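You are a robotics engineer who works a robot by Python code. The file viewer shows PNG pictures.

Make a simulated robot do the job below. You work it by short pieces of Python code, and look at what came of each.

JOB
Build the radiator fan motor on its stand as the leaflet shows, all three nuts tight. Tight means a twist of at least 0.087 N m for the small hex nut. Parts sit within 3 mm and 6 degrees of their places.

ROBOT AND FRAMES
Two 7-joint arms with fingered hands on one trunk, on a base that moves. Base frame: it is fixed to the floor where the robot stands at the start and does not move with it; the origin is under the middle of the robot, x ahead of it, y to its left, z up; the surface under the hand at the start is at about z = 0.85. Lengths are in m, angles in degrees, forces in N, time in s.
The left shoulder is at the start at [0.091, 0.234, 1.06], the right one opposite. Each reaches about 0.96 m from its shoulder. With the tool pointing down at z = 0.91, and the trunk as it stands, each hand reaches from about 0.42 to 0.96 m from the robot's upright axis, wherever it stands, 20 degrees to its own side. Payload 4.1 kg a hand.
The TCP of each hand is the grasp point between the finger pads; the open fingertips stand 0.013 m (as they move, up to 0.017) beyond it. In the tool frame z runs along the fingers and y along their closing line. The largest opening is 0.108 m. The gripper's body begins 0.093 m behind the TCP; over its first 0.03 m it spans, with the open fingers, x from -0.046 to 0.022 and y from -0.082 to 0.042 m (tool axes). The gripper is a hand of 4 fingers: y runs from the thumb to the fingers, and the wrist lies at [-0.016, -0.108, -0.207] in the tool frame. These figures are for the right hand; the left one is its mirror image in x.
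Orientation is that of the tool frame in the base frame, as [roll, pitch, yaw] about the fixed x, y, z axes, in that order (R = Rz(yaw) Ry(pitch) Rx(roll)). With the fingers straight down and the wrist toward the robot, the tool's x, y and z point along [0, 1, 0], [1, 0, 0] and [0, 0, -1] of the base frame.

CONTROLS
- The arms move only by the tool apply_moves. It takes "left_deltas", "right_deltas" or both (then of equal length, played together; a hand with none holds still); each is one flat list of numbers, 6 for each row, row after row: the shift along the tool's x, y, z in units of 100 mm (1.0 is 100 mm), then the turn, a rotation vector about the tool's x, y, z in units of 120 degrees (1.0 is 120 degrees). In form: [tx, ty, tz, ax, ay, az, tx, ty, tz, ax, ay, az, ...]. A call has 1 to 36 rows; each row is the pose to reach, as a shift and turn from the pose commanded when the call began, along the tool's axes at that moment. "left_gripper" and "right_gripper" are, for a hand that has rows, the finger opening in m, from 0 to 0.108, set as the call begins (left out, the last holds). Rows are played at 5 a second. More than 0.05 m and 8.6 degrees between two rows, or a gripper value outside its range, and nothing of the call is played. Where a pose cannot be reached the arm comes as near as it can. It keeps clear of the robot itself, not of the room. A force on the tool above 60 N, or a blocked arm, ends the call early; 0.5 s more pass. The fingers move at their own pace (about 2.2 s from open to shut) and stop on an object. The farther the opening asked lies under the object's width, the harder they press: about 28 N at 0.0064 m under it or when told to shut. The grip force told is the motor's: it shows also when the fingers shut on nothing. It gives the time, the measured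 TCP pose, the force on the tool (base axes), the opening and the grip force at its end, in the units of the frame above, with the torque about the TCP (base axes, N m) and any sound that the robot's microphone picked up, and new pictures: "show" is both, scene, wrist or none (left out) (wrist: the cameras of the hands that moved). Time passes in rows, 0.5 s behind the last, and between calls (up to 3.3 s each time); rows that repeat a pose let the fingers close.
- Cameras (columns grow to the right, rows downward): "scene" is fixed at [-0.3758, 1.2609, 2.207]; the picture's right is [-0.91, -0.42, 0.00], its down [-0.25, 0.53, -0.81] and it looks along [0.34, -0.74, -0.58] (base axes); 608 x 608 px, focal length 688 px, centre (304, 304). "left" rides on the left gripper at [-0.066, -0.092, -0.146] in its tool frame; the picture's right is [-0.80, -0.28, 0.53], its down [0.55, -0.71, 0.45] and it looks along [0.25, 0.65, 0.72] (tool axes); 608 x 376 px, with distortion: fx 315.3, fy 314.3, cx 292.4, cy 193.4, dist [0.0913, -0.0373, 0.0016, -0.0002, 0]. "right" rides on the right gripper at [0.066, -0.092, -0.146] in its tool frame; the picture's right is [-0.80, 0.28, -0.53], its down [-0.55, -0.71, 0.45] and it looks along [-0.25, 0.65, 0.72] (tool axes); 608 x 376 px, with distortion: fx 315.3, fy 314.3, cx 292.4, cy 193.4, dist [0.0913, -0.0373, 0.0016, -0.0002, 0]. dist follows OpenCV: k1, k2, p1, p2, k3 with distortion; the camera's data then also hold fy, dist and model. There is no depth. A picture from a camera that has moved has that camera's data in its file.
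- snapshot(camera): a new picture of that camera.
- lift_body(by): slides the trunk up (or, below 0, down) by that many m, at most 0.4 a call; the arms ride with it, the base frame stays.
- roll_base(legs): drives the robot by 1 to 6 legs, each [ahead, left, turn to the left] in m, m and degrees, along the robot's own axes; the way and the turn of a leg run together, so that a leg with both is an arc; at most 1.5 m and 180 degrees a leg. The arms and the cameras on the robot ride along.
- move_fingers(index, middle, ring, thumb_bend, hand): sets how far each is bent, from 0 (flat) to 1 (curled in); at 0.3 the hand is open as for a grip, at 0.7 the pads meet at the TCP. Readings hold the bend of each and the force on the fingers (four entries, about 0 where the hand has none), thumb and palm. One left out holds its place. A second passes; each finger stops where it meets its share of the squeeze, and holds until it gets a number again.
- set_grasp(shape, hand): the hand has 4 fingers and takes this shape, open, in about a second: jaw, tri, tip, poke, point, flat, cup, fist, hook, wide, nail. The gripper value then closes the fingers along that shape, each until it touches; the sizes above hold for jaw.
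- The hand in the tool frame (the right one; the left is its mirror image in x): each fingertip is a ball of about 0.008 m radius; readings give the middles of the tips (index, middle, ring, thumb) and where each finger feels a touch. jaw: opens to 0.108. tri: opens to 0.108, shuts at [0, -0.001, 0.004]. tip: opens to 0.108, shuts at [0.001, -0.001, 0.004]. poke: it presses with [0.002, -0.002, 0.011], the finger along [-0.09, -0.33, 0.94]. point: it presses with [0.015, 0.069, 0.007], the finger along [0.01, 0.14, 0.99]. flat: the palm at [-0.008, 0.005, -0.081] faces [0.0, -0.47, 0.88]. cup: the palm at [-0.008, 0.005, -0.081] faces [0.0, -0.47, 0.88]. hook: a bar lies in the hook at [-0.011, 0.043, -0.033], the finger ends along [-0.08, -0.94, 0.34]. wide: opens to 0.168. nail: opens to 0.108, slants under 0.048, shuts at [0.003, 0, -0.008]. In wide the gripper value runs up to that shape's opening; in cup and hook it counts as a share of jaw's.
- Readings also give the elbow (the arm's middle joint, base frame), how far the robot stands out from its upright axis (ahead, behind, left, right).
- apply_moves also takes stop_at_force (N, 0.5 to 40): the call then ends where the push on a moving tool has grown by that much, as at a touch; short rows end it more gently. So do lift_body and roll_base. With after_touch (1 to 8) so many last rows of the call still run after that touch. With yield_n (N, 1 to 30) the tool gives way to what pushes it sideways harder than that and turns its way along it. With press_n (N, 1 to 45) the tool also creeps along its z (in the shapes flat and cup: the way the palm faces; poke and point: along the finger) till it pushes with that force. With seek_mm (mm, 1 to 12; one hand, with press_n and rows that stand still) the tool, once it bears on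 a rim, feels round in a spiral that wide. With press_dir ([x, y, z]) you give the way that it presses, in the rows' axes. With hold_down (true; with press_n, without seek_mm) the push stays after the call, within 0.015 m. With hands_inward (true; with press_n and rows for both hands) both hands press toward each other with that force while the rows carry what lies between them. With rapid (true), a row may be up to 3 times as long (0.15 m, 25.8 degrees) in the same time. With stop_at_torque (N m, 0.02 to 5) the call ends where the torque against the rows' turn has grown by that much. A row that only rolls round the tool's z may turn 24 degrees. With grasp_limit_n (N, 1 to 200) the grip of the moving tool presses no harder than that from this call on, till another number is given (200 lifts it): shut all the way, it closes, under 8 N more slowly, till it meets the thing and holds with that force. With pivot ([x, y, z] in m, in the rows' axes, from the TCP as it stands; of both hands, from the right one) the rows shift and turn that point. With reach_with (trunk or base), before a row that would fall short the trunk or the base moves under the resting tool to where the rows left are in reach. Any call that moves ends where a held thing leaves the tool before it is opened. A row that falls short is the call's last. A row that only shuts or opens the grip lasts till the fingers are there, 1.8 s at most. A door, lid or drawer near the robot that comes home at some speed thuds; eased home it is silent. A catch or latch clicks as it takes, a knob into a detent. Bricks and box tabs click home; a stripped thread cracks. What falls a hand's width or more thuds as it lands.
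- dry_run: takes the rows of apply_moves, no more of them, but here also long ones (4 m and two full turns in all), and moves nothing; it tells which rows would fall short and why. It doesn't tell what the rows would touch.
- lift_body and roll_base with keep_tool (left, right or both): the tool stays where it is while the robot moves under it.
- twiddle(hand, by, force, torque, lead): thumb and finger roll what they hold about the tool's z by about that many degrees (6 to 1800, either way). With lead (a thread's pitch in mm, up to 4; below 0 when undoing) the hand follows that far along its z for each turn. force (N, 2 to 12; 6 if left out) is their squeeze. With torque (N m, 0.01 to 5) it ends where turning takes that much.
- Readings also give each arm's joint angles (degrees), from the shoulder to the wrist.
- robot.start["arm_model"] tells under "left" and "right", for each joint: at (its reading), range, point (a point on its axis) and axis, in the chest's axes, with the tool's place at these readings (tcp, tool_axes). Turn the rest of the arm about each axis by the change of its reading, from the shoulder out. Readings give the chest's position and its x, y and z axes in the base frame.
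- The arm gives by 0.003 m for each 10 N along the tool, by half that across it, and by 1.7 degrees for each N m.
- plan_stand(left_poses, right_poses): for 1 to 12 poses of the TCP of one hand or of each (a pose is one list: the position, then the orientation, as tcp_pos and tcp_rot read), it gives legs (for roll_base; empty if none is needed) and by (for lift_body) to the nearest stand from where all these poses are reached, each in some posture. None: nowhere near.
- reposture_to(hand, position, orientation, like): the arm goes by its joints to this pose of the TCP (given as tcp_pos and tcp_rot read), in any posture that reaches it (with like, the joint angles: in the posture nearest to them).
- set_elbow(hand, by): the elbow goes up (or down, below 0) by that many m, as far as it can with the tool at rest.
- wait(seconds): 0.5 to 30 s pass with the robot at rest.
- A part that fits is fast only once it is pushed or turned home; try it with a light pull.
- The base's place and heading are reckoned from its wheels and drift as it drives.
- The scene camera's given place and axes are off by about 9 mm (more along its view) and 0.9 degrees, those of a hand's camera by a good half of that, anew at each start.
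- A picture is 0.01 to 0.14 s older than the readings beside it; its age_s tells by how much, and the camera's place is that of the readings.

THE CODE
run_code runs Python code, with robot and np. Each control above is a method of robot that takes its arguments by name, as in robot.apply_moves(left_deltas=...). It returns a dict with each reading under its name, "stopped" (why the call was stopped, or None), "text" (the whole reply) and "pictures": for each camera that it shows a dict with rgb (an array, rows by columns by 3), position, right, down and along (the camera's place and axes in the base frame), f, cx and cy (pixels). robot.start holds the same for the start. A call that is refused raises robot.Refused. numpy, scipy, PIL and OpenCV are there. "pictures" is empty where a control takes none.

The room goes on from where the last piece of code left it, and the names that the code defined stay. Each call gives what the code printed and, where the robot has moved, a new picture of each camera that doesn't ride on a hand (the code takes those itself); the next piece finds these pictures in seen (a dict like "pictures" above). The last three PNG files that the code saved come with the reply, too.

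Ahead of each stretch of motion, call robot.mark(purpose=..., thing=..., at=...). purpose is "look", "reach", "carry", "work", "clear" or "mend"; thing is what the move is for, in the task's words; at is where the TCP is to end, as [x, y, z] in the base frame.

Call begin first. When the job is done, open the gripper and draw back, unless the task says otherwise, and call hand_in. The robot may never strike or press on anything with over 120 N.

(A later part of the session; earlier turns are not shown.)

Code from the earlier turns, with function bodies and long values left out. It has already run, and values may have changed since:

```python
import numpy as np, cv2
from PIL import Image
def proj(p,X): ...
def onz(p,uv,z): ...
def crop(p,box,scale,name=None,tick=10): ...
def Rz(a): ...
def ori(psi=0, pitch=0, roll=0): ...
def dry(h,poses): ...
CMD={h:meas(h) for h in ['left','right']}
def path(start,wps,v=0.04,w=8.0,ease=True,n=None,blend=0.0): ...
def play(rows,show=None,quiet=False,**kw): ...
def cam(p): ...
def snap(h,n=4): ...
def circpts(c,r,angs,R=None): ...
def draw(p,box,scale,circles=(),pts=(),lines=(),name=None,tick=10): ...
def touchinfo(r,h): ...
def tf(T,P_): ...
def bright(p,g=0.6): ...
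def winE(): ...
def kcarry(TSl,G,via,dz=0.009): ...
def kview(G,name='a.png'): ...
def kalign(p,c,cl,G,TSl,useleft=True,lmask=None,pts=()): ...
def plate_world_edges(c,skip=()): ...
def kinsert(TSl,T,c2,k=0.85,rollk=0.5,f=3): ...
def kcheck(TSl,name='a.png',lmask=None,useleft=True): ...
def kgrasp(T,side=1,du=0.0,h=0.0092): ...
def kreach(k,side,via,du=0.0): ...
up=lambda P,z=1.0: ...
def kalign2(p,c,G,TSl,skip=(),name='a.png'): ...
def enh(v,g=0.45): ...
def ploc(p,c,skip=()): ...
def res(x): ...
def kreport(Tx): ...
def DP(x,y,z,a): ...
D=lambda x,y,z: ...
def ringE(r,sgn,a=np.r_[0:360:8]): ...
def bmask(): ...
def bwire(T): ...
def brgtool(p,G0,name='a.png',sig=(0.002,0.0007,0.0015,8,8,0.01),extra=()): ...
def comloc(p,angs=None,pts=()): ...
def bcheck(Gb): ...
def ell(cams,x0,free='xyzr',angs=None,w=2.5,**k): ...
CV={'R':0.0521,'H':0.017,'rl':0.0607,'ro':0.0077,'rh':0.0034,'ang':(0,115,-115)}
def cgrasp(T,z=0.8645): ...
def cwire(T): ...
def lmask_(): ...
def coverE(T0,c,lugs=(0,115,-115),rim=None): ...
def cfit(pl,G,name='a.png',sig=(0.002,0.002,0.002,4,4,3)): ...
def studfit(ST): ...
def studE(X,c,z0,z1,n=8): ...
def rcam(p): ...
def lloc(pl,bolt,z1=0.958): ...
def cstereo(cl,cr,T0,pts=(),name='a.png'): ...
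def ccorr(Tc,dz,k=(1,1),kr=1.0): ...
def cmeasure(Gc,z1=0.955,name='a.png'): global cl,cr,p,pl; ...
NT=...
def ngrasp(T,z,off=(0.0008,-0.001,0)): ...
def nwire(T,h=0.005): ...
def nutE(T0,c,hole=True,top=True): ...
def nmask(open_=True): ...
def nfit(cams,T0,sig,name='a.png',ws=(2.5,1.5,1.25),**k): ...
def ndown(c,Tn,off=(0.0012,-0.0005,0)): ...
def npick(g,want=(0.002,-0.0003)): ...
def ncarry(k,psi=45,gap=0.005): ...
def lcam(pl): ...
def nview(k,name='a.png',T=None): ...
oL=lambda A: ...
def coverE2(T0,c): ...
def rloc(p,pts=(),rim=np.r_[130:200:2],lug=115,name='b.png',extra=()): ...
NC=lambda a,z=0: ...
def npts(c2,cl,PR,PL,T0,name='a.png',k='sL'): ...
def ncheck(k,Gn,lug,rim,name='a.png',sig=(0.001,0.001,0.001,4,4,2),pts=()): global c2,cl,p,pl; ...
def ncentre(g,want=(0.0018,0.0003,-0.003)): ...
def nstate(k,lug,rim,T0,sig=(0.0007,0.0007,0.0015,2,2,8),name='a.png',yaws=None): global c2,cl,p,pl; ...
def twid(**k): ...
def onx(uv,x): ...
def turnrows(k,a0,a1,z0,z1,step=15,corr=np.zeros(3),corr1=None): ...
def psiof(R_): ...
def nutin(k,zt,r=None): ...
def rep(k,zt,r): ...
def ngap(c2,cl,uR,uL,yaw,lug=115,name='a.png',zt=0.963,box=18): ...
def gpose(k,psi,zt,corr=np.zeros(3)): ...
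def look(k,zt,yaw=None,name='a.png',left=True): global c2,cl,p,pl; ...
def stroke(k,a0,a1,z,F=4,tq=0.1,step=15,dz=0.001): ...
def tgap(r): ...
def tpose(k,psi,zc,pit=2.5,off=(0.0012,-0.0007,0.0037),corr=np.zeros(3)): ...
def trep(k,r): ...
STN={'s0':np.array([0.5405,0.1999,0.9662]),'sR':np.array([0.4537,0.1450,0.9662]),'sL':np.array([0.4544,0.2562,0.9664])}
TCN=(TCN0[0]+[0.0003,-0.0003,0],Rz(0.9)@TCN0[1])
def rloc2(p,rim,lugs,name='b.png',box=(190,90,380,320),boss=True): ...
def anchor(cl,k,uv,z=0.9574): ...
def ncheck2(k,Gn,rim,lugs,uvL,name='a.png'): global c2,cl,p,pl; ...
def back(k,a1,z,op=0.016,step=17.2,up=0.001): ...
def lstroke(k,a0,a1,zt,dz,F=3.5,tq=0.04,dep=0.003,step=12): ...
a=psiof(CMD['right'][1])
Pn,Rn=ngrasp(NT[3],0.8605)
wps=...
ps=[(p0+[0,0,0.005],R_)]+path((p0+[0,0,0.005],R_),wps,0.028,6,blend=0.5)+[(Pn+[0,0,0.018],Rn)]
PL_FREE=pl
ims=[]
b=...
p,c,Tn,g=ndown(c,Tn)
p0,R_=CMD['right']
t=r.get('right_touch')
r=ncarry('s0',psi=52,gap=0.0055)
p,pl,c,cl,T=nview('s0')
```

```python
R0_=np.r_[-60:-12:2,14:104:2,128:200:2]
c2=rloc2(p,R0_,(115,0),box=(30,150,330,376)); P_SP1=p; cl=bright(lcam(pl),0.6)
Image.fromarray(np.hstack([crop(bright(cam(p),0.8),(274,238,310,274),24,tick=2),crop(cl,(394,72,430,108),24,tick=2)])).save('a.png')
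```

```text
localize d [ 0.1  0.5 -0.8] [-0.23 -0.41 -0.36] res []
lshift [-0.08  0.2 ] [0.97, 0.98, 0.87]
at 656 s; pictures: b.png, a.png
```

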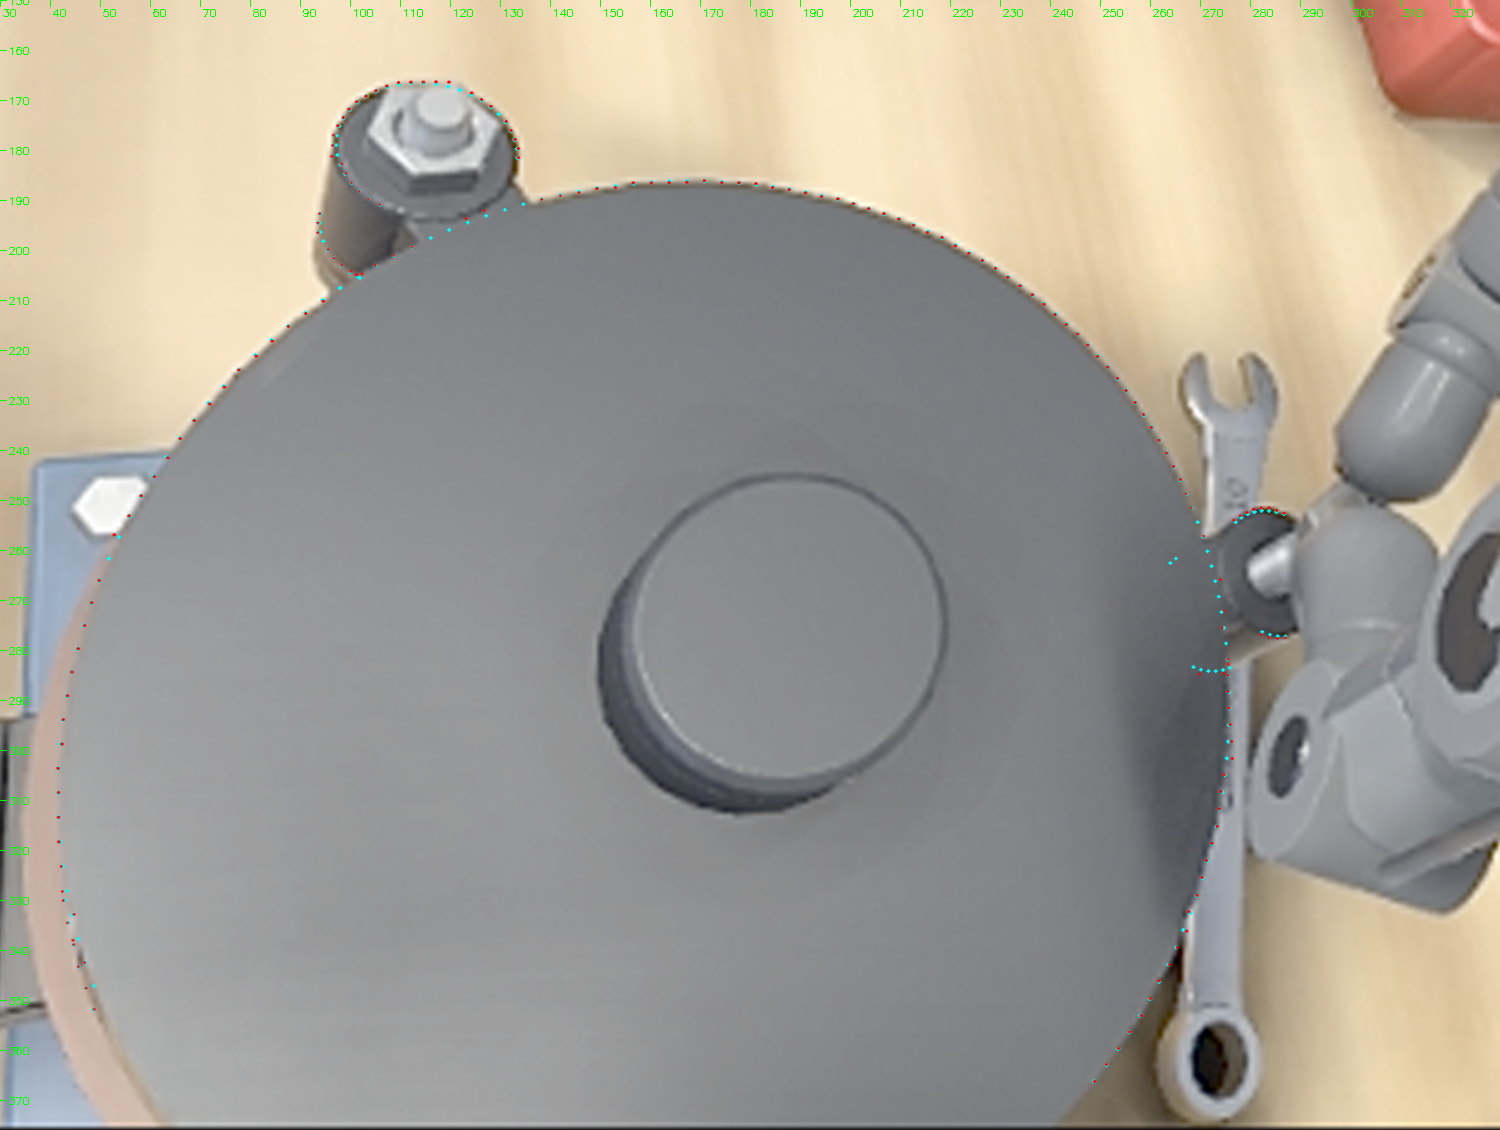

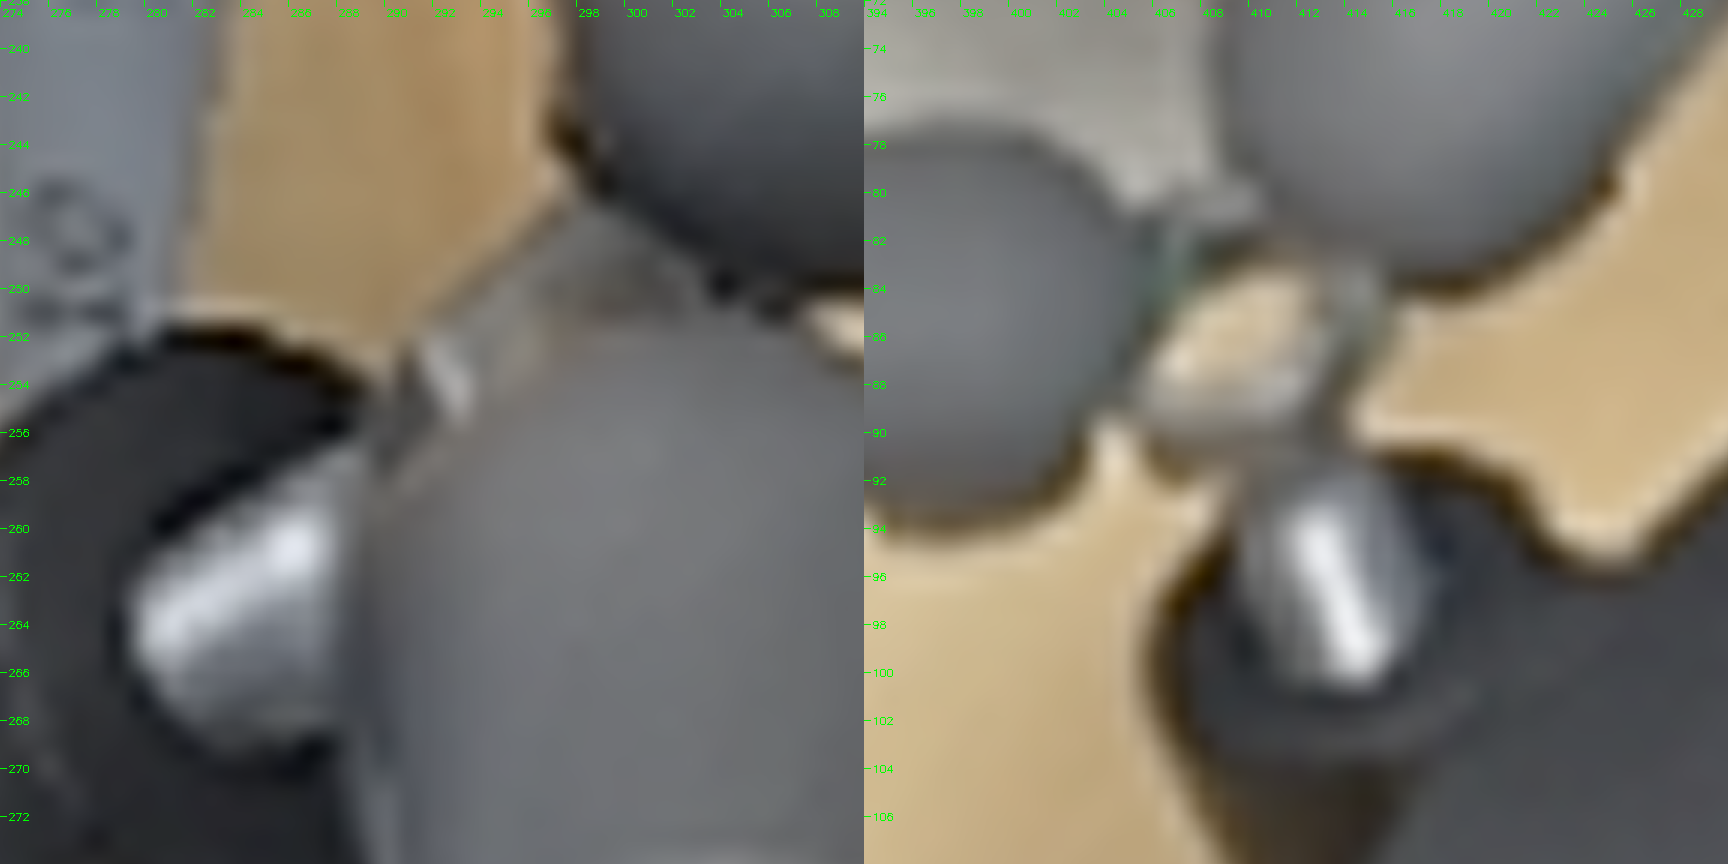

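```python
c2=bright(cam(p),0.8)
Sb=onz(c2,np.array([[283.6,264.7]]),0.9574)[0]; print('stud foot',Sb.round(4),'lug',tf(TCN,np.array(oL(0)))[0].round(4))
STN['s0']=np.r_[Sb[:2],0.9662]; UV0=(414.1,97.7); cla=anchor(cl,'s0',UV0)
PR=[((30,0),(298.2,246.0)),((90,0),(291.7,252.0)),((90,-0.005),(288.7,255.5))]
PLp=[((30,0),(405.0,89.6)),((90,0),(411.8,88.9)),((30,-0.005),(406.3,92.4)),((150,0),(415.4,83.3)),((150,-0.005),(416.2,86.2)),((270,0),(406.7,79.7))]
T0=(tf(c2['T'],np.array([0.0025,0.0015,-0.001]))[0],Rz(52))
Tn,Gn=npts(c2,cla,PR,PLp,T0,k='s0')
```

```text
stud foot [0.5399 0.2    0.9574] lug [0.5407 0.2001 0.9577]
anchor [-0.82  0.31]
pose [0.5398 0.2    0.9762] yaw 57.23 zaxis [-10.15   7.71] n 18 med px 0.18 sd [0.15 0.1  0.19] [1.65 1.73 1.21]
res [[-0.3, 0.2], [-0.0, -0.1], [-0.0, -0.0], [-0.0, -0.2], [-0.4, -0.2], [-0.2, -0.2], [0.1, 0.1], [0.2, 0.1], [-0.2, 0.1]]
bottom - tip (world) [ 0.87 -0.67  5.14] tool [-1.15 -0.   -5.13] | top in tool [ 3.3 -0.1 -2.5] normal in tool [12.2 -0.4]
at 656 s; pictures: a.png
```

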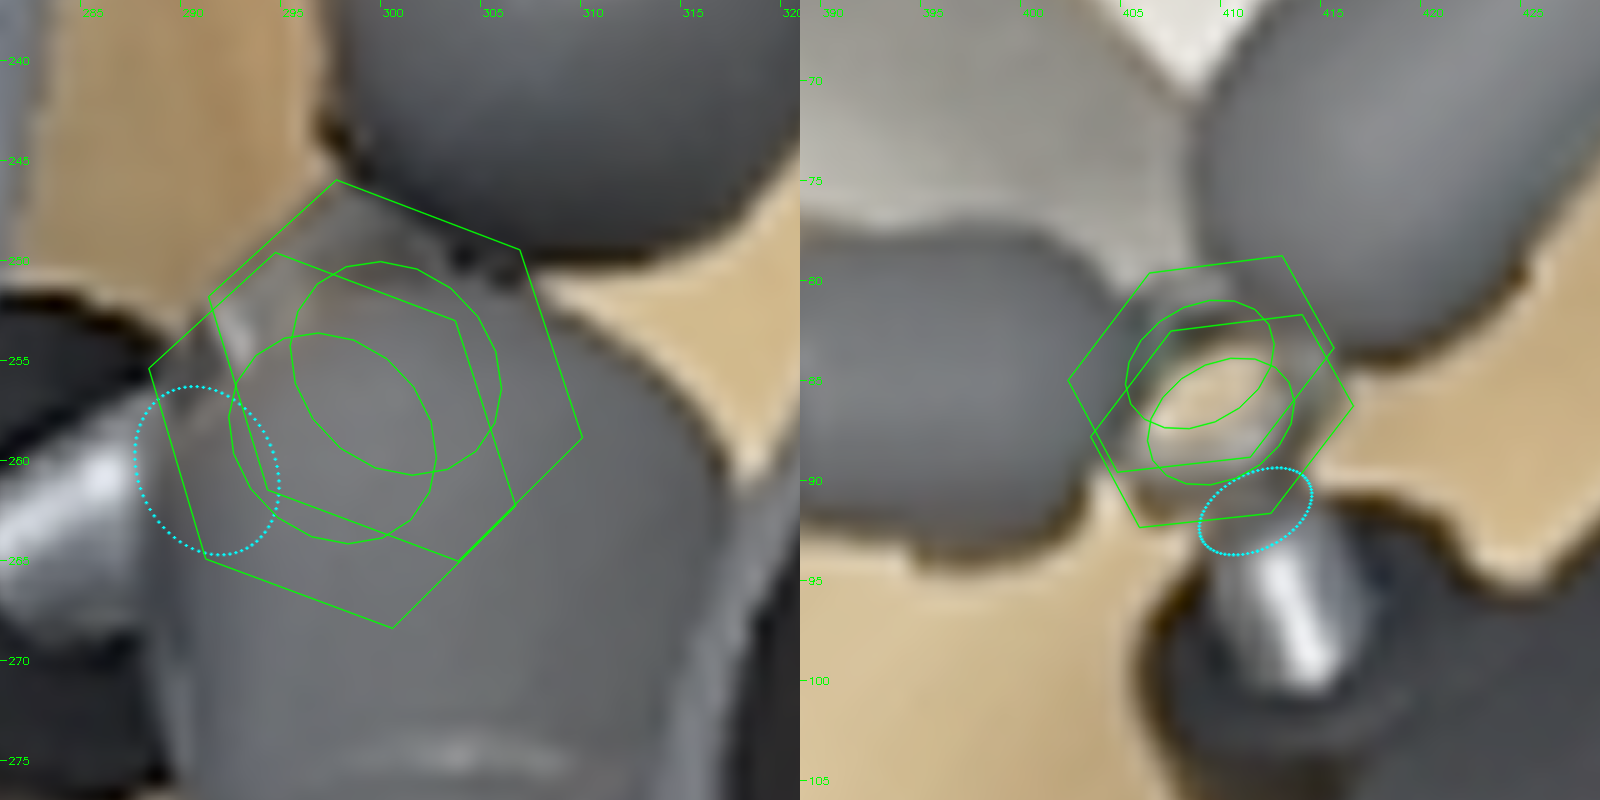

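```python
p0,R_=CMD['right']; d=np.array([-0.0005,0.0005,-0.0043])
r=play({'right':[(p0+d*[1,1,0.5],R_),(p0+d,R_)]},quiet=True); print(r['right_force'],r.get('right_touch'))
T=ncheck2('s0',Gn,R0_,(115,0),UV0)
```

```text
[-1.1, -0.7, 0.8] None
lshift [-0.12  0.27] [0.96, 0.98, 0.87]
anchor [-0.79  0.24]
localize d [ 0.8  1.  -1.5] [-0.22 -0.41 -0.4 ] res []
rigid: bottom - tip world [1.07 1.37 0.4 ] tool [ 0.01  1.73 -0.4 ]
at 657 s; pictures: scene, a.png
```

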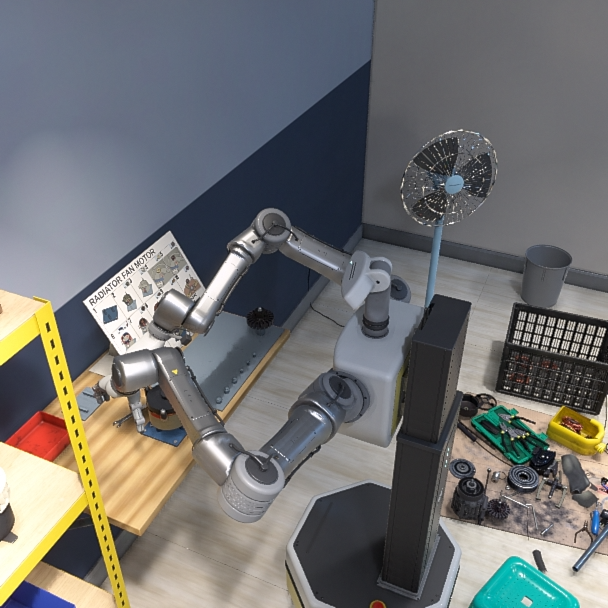

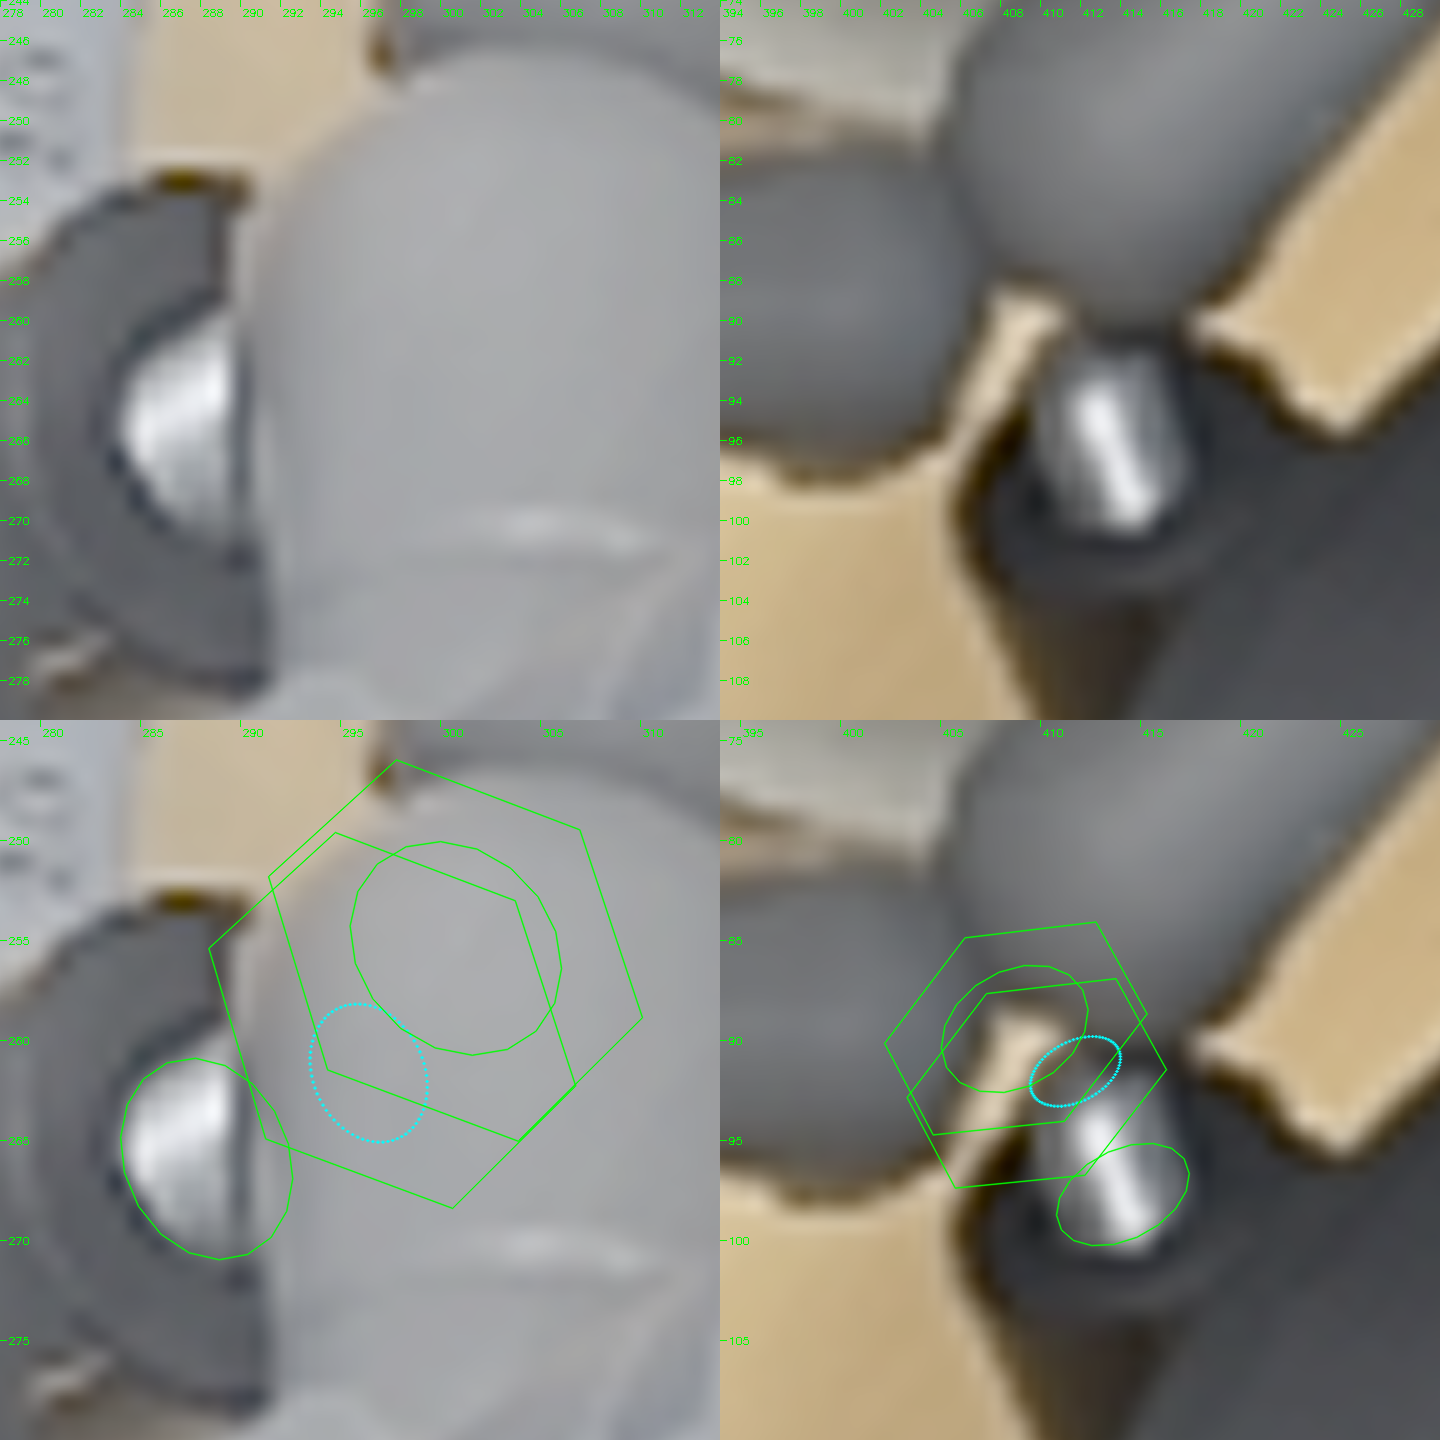

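```python
print([l for l in r['text'].split('\n') if not l.startswith(('left_','chest','trunk','robot x','stands'))])
p=snap('right'); pl=snap('left')
Image.fromarray(bright(p,0.6)['rgb'].astype(np.uint8)).resize((1824,1128),Image.BICUBIC).save('a.png')
Image.fromarray(bright(pl,0.6)['rgb'].astype(np.uint8)).resize((1824,1128),Image.BICUBIC).save('b.png')
```

```text
['time_s: 656.8', 'right_tcp_pos: [0.5419, 0.1993, 0.9702]', 'right_tcp_rot: [-179.8, 0.0, 142.1]', 'right_force: [-1.1, -0.7, 0.8]', 'right_wrist_torque: [0.0, 0.03, 0.0]', 'right_opening: 0.0016', 'right_gripper_force: 3.4', 'right_shape: nail', 'right_bend: [0.74, 0.97, 0.99, 0.31]', 'right_finger forces: [0.0, 0.0, 0.1, 0.1, 0.0, 0.0]', 'right_fingertips: [[0.0029, 0.008, -0.0085], [-0.01, -0.0041, -0.0584], [-0.0262, -0.0066, -0.0659], [0.002, -0.0071, -0.0085]]', 'right_joint angles: [122.4, 17.5, -97.2, 89.1, 93.4, -39.3, 51.8]', 'right_elbow: [0.3737, -0.2136, 1.2572]', "right joints allow a turn about the tool's z of: [30.0, -80.0]"]
at 657 s; pictures: a.png, b.png
```

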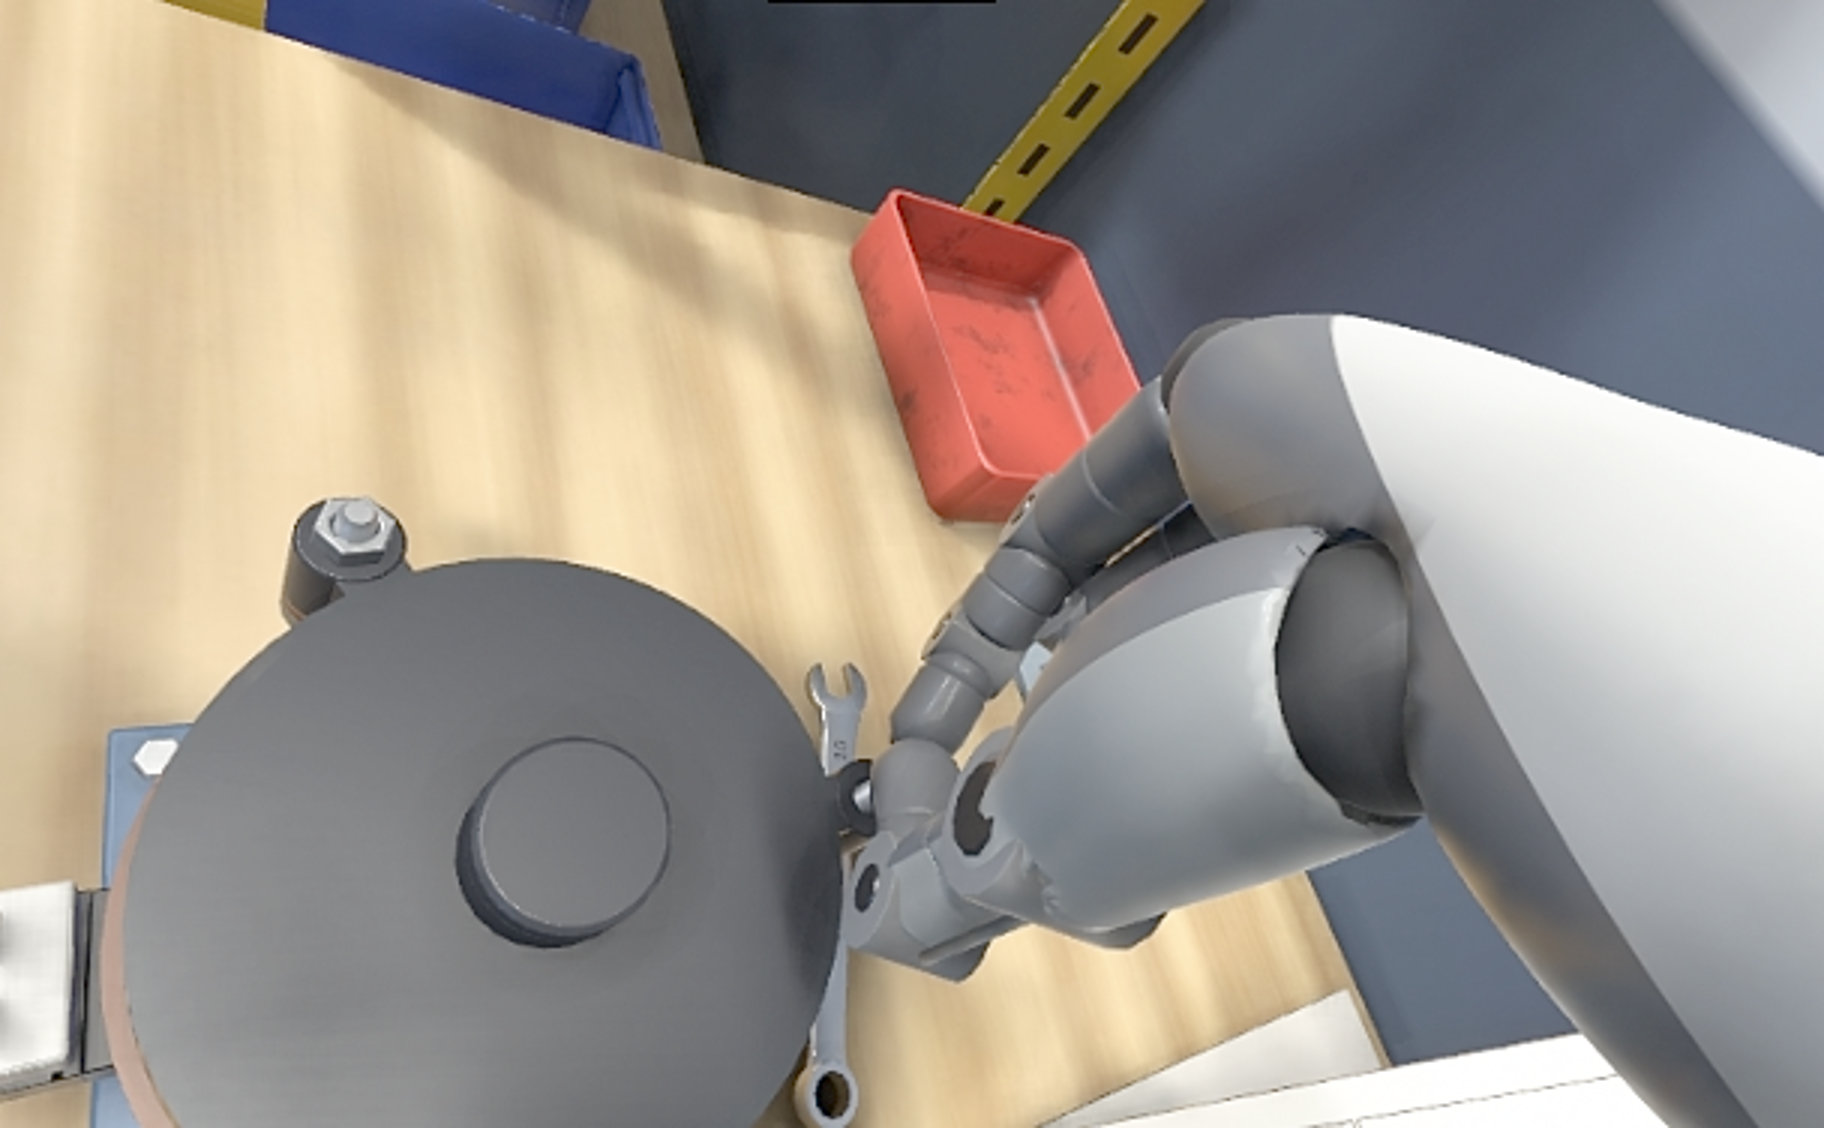

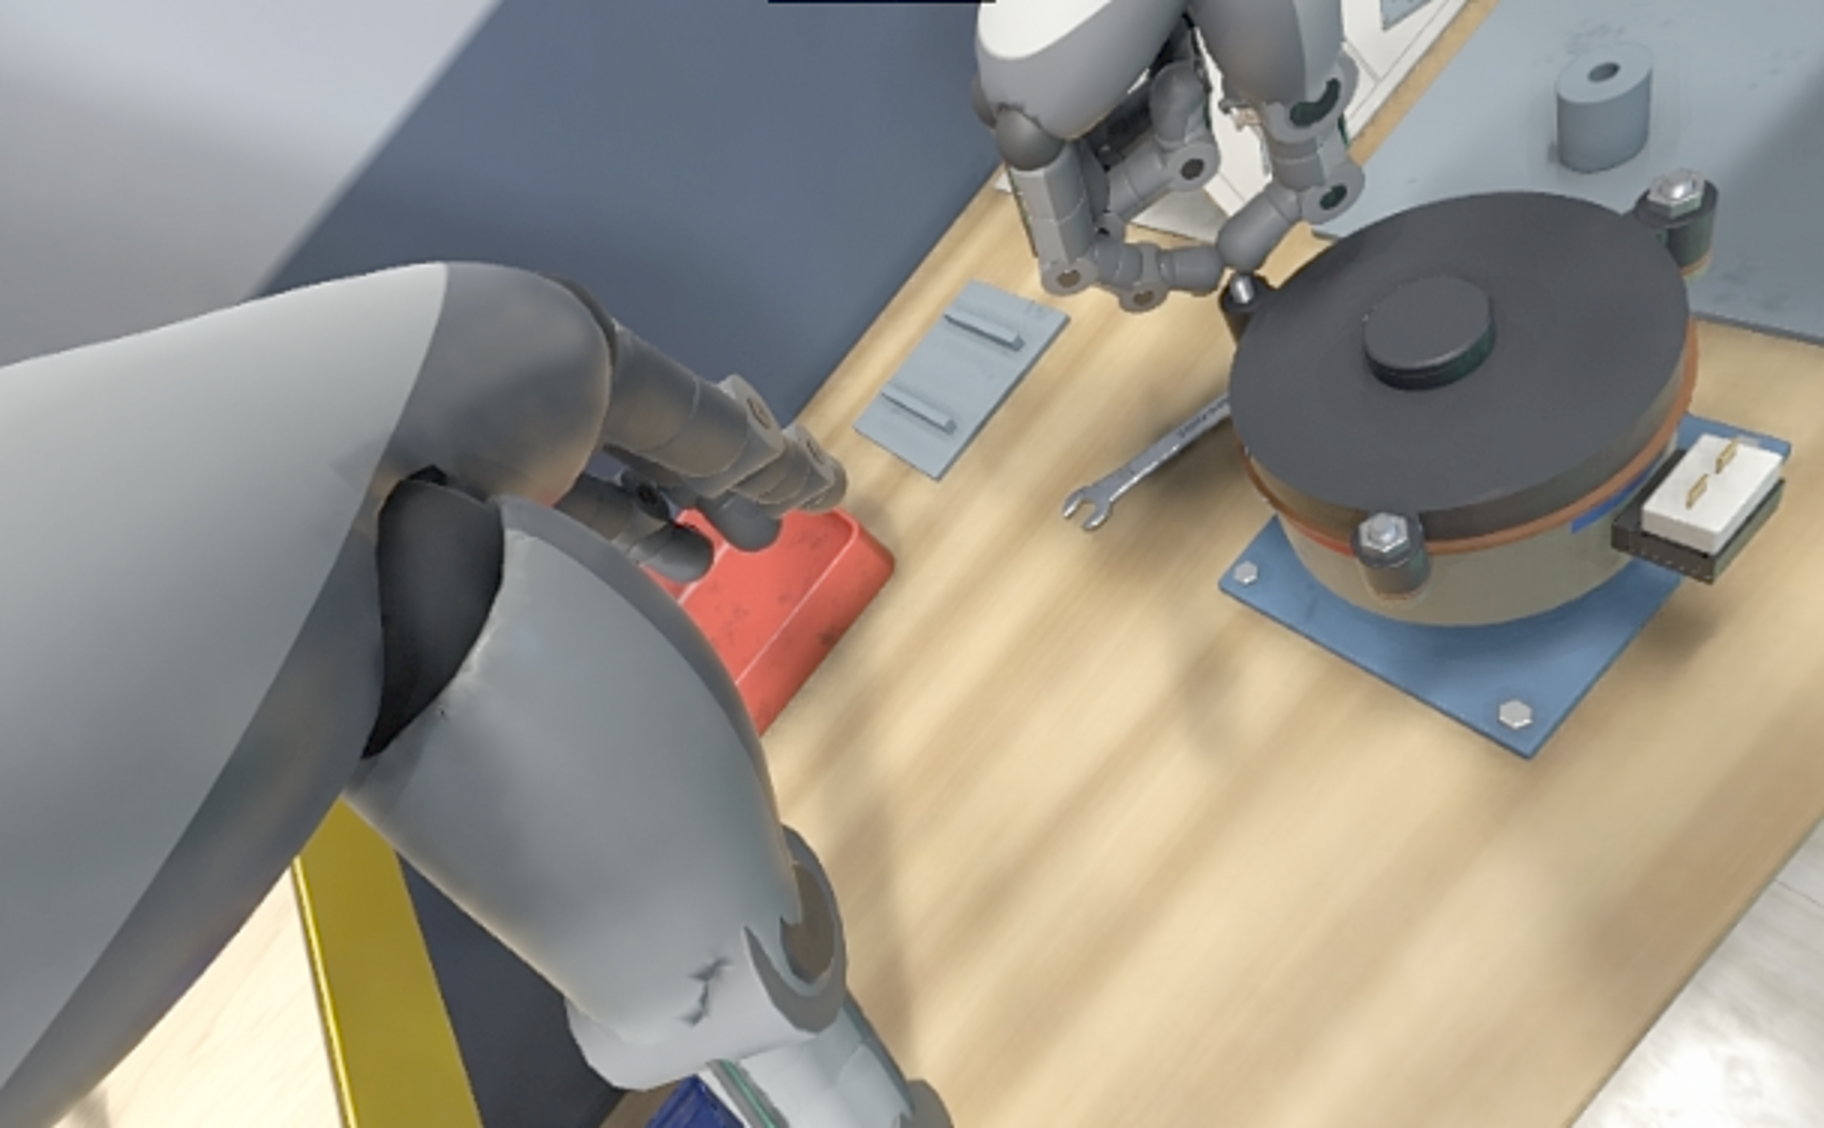

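```python
ps_=snap('scene')
a=pl['rgb'].astype(float); b=PL_FREE['rgb'].astype(float); b*=a[200:,300:].mean()/b[200:,300:].mean()
d=np.abs(cv2.GaussianBlur(a-b,(0,0),0.8)).mean(2); Image.fromarray(np.clip(d*6,0,255).astype(np.uint8)).resize((1824,1128)).save('a.png')
Image.fromarray(crop(bright(ps_,0.7),(40,300,300,540),6,tick=20)).save('b.png')
Image.fromarray(np.hstack([crop(bright(P_SP1,0.6),(240,200,480,376),4,tick=20),crop(bright(p,0.6),(240,200,480,376),4,tick=20)])).save('c.png')
```

```text
Traceback (most recent call last):
  File "code333", line 1, in <module>
    ps_=snap('scene')
  File "code17", line 6, in snap
    p=avgsnap(h,n); p['reading']=S['r']; p['cmd']=CMD[h]; p['hand']=h; p['mask']=handmask(h); VIEWS[h].append(p); return p
                                                  ~~~^^^
KeyError: 'scene'
at 657 s; pictures: none, as the robot has not moved
```

```python
ps_=robot.snapshot(camera='scene')['pictures']['scene']
a=pl['rgb'].astype(float); b=PL_FREE['rgb'].astype(float); b*=a[200:,300:].mean()/b[200:,300:].mean()
d=np.abs(cv2.GaussianBlur(a-b,(0,0),0.8)).mean(2); Image.fromarray(np.clip(d*6,0,255).astype(np.uint8)).resize((1824,1128)).save('a.png')
Image.fromarray(crop(ps_,(40,300,300,540),6,tick=20)).save('b.png')
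Image.fromarray(np.hstack([crop(bright(P_SP1,0.6),(240,200,480,376),4,tick=20),crop(bright(p,0.6),(240,200,480,376),4,tick=20)])).save('c.png')
```

```text
at 657 s; pictures: a.png, b.png, c.png
```

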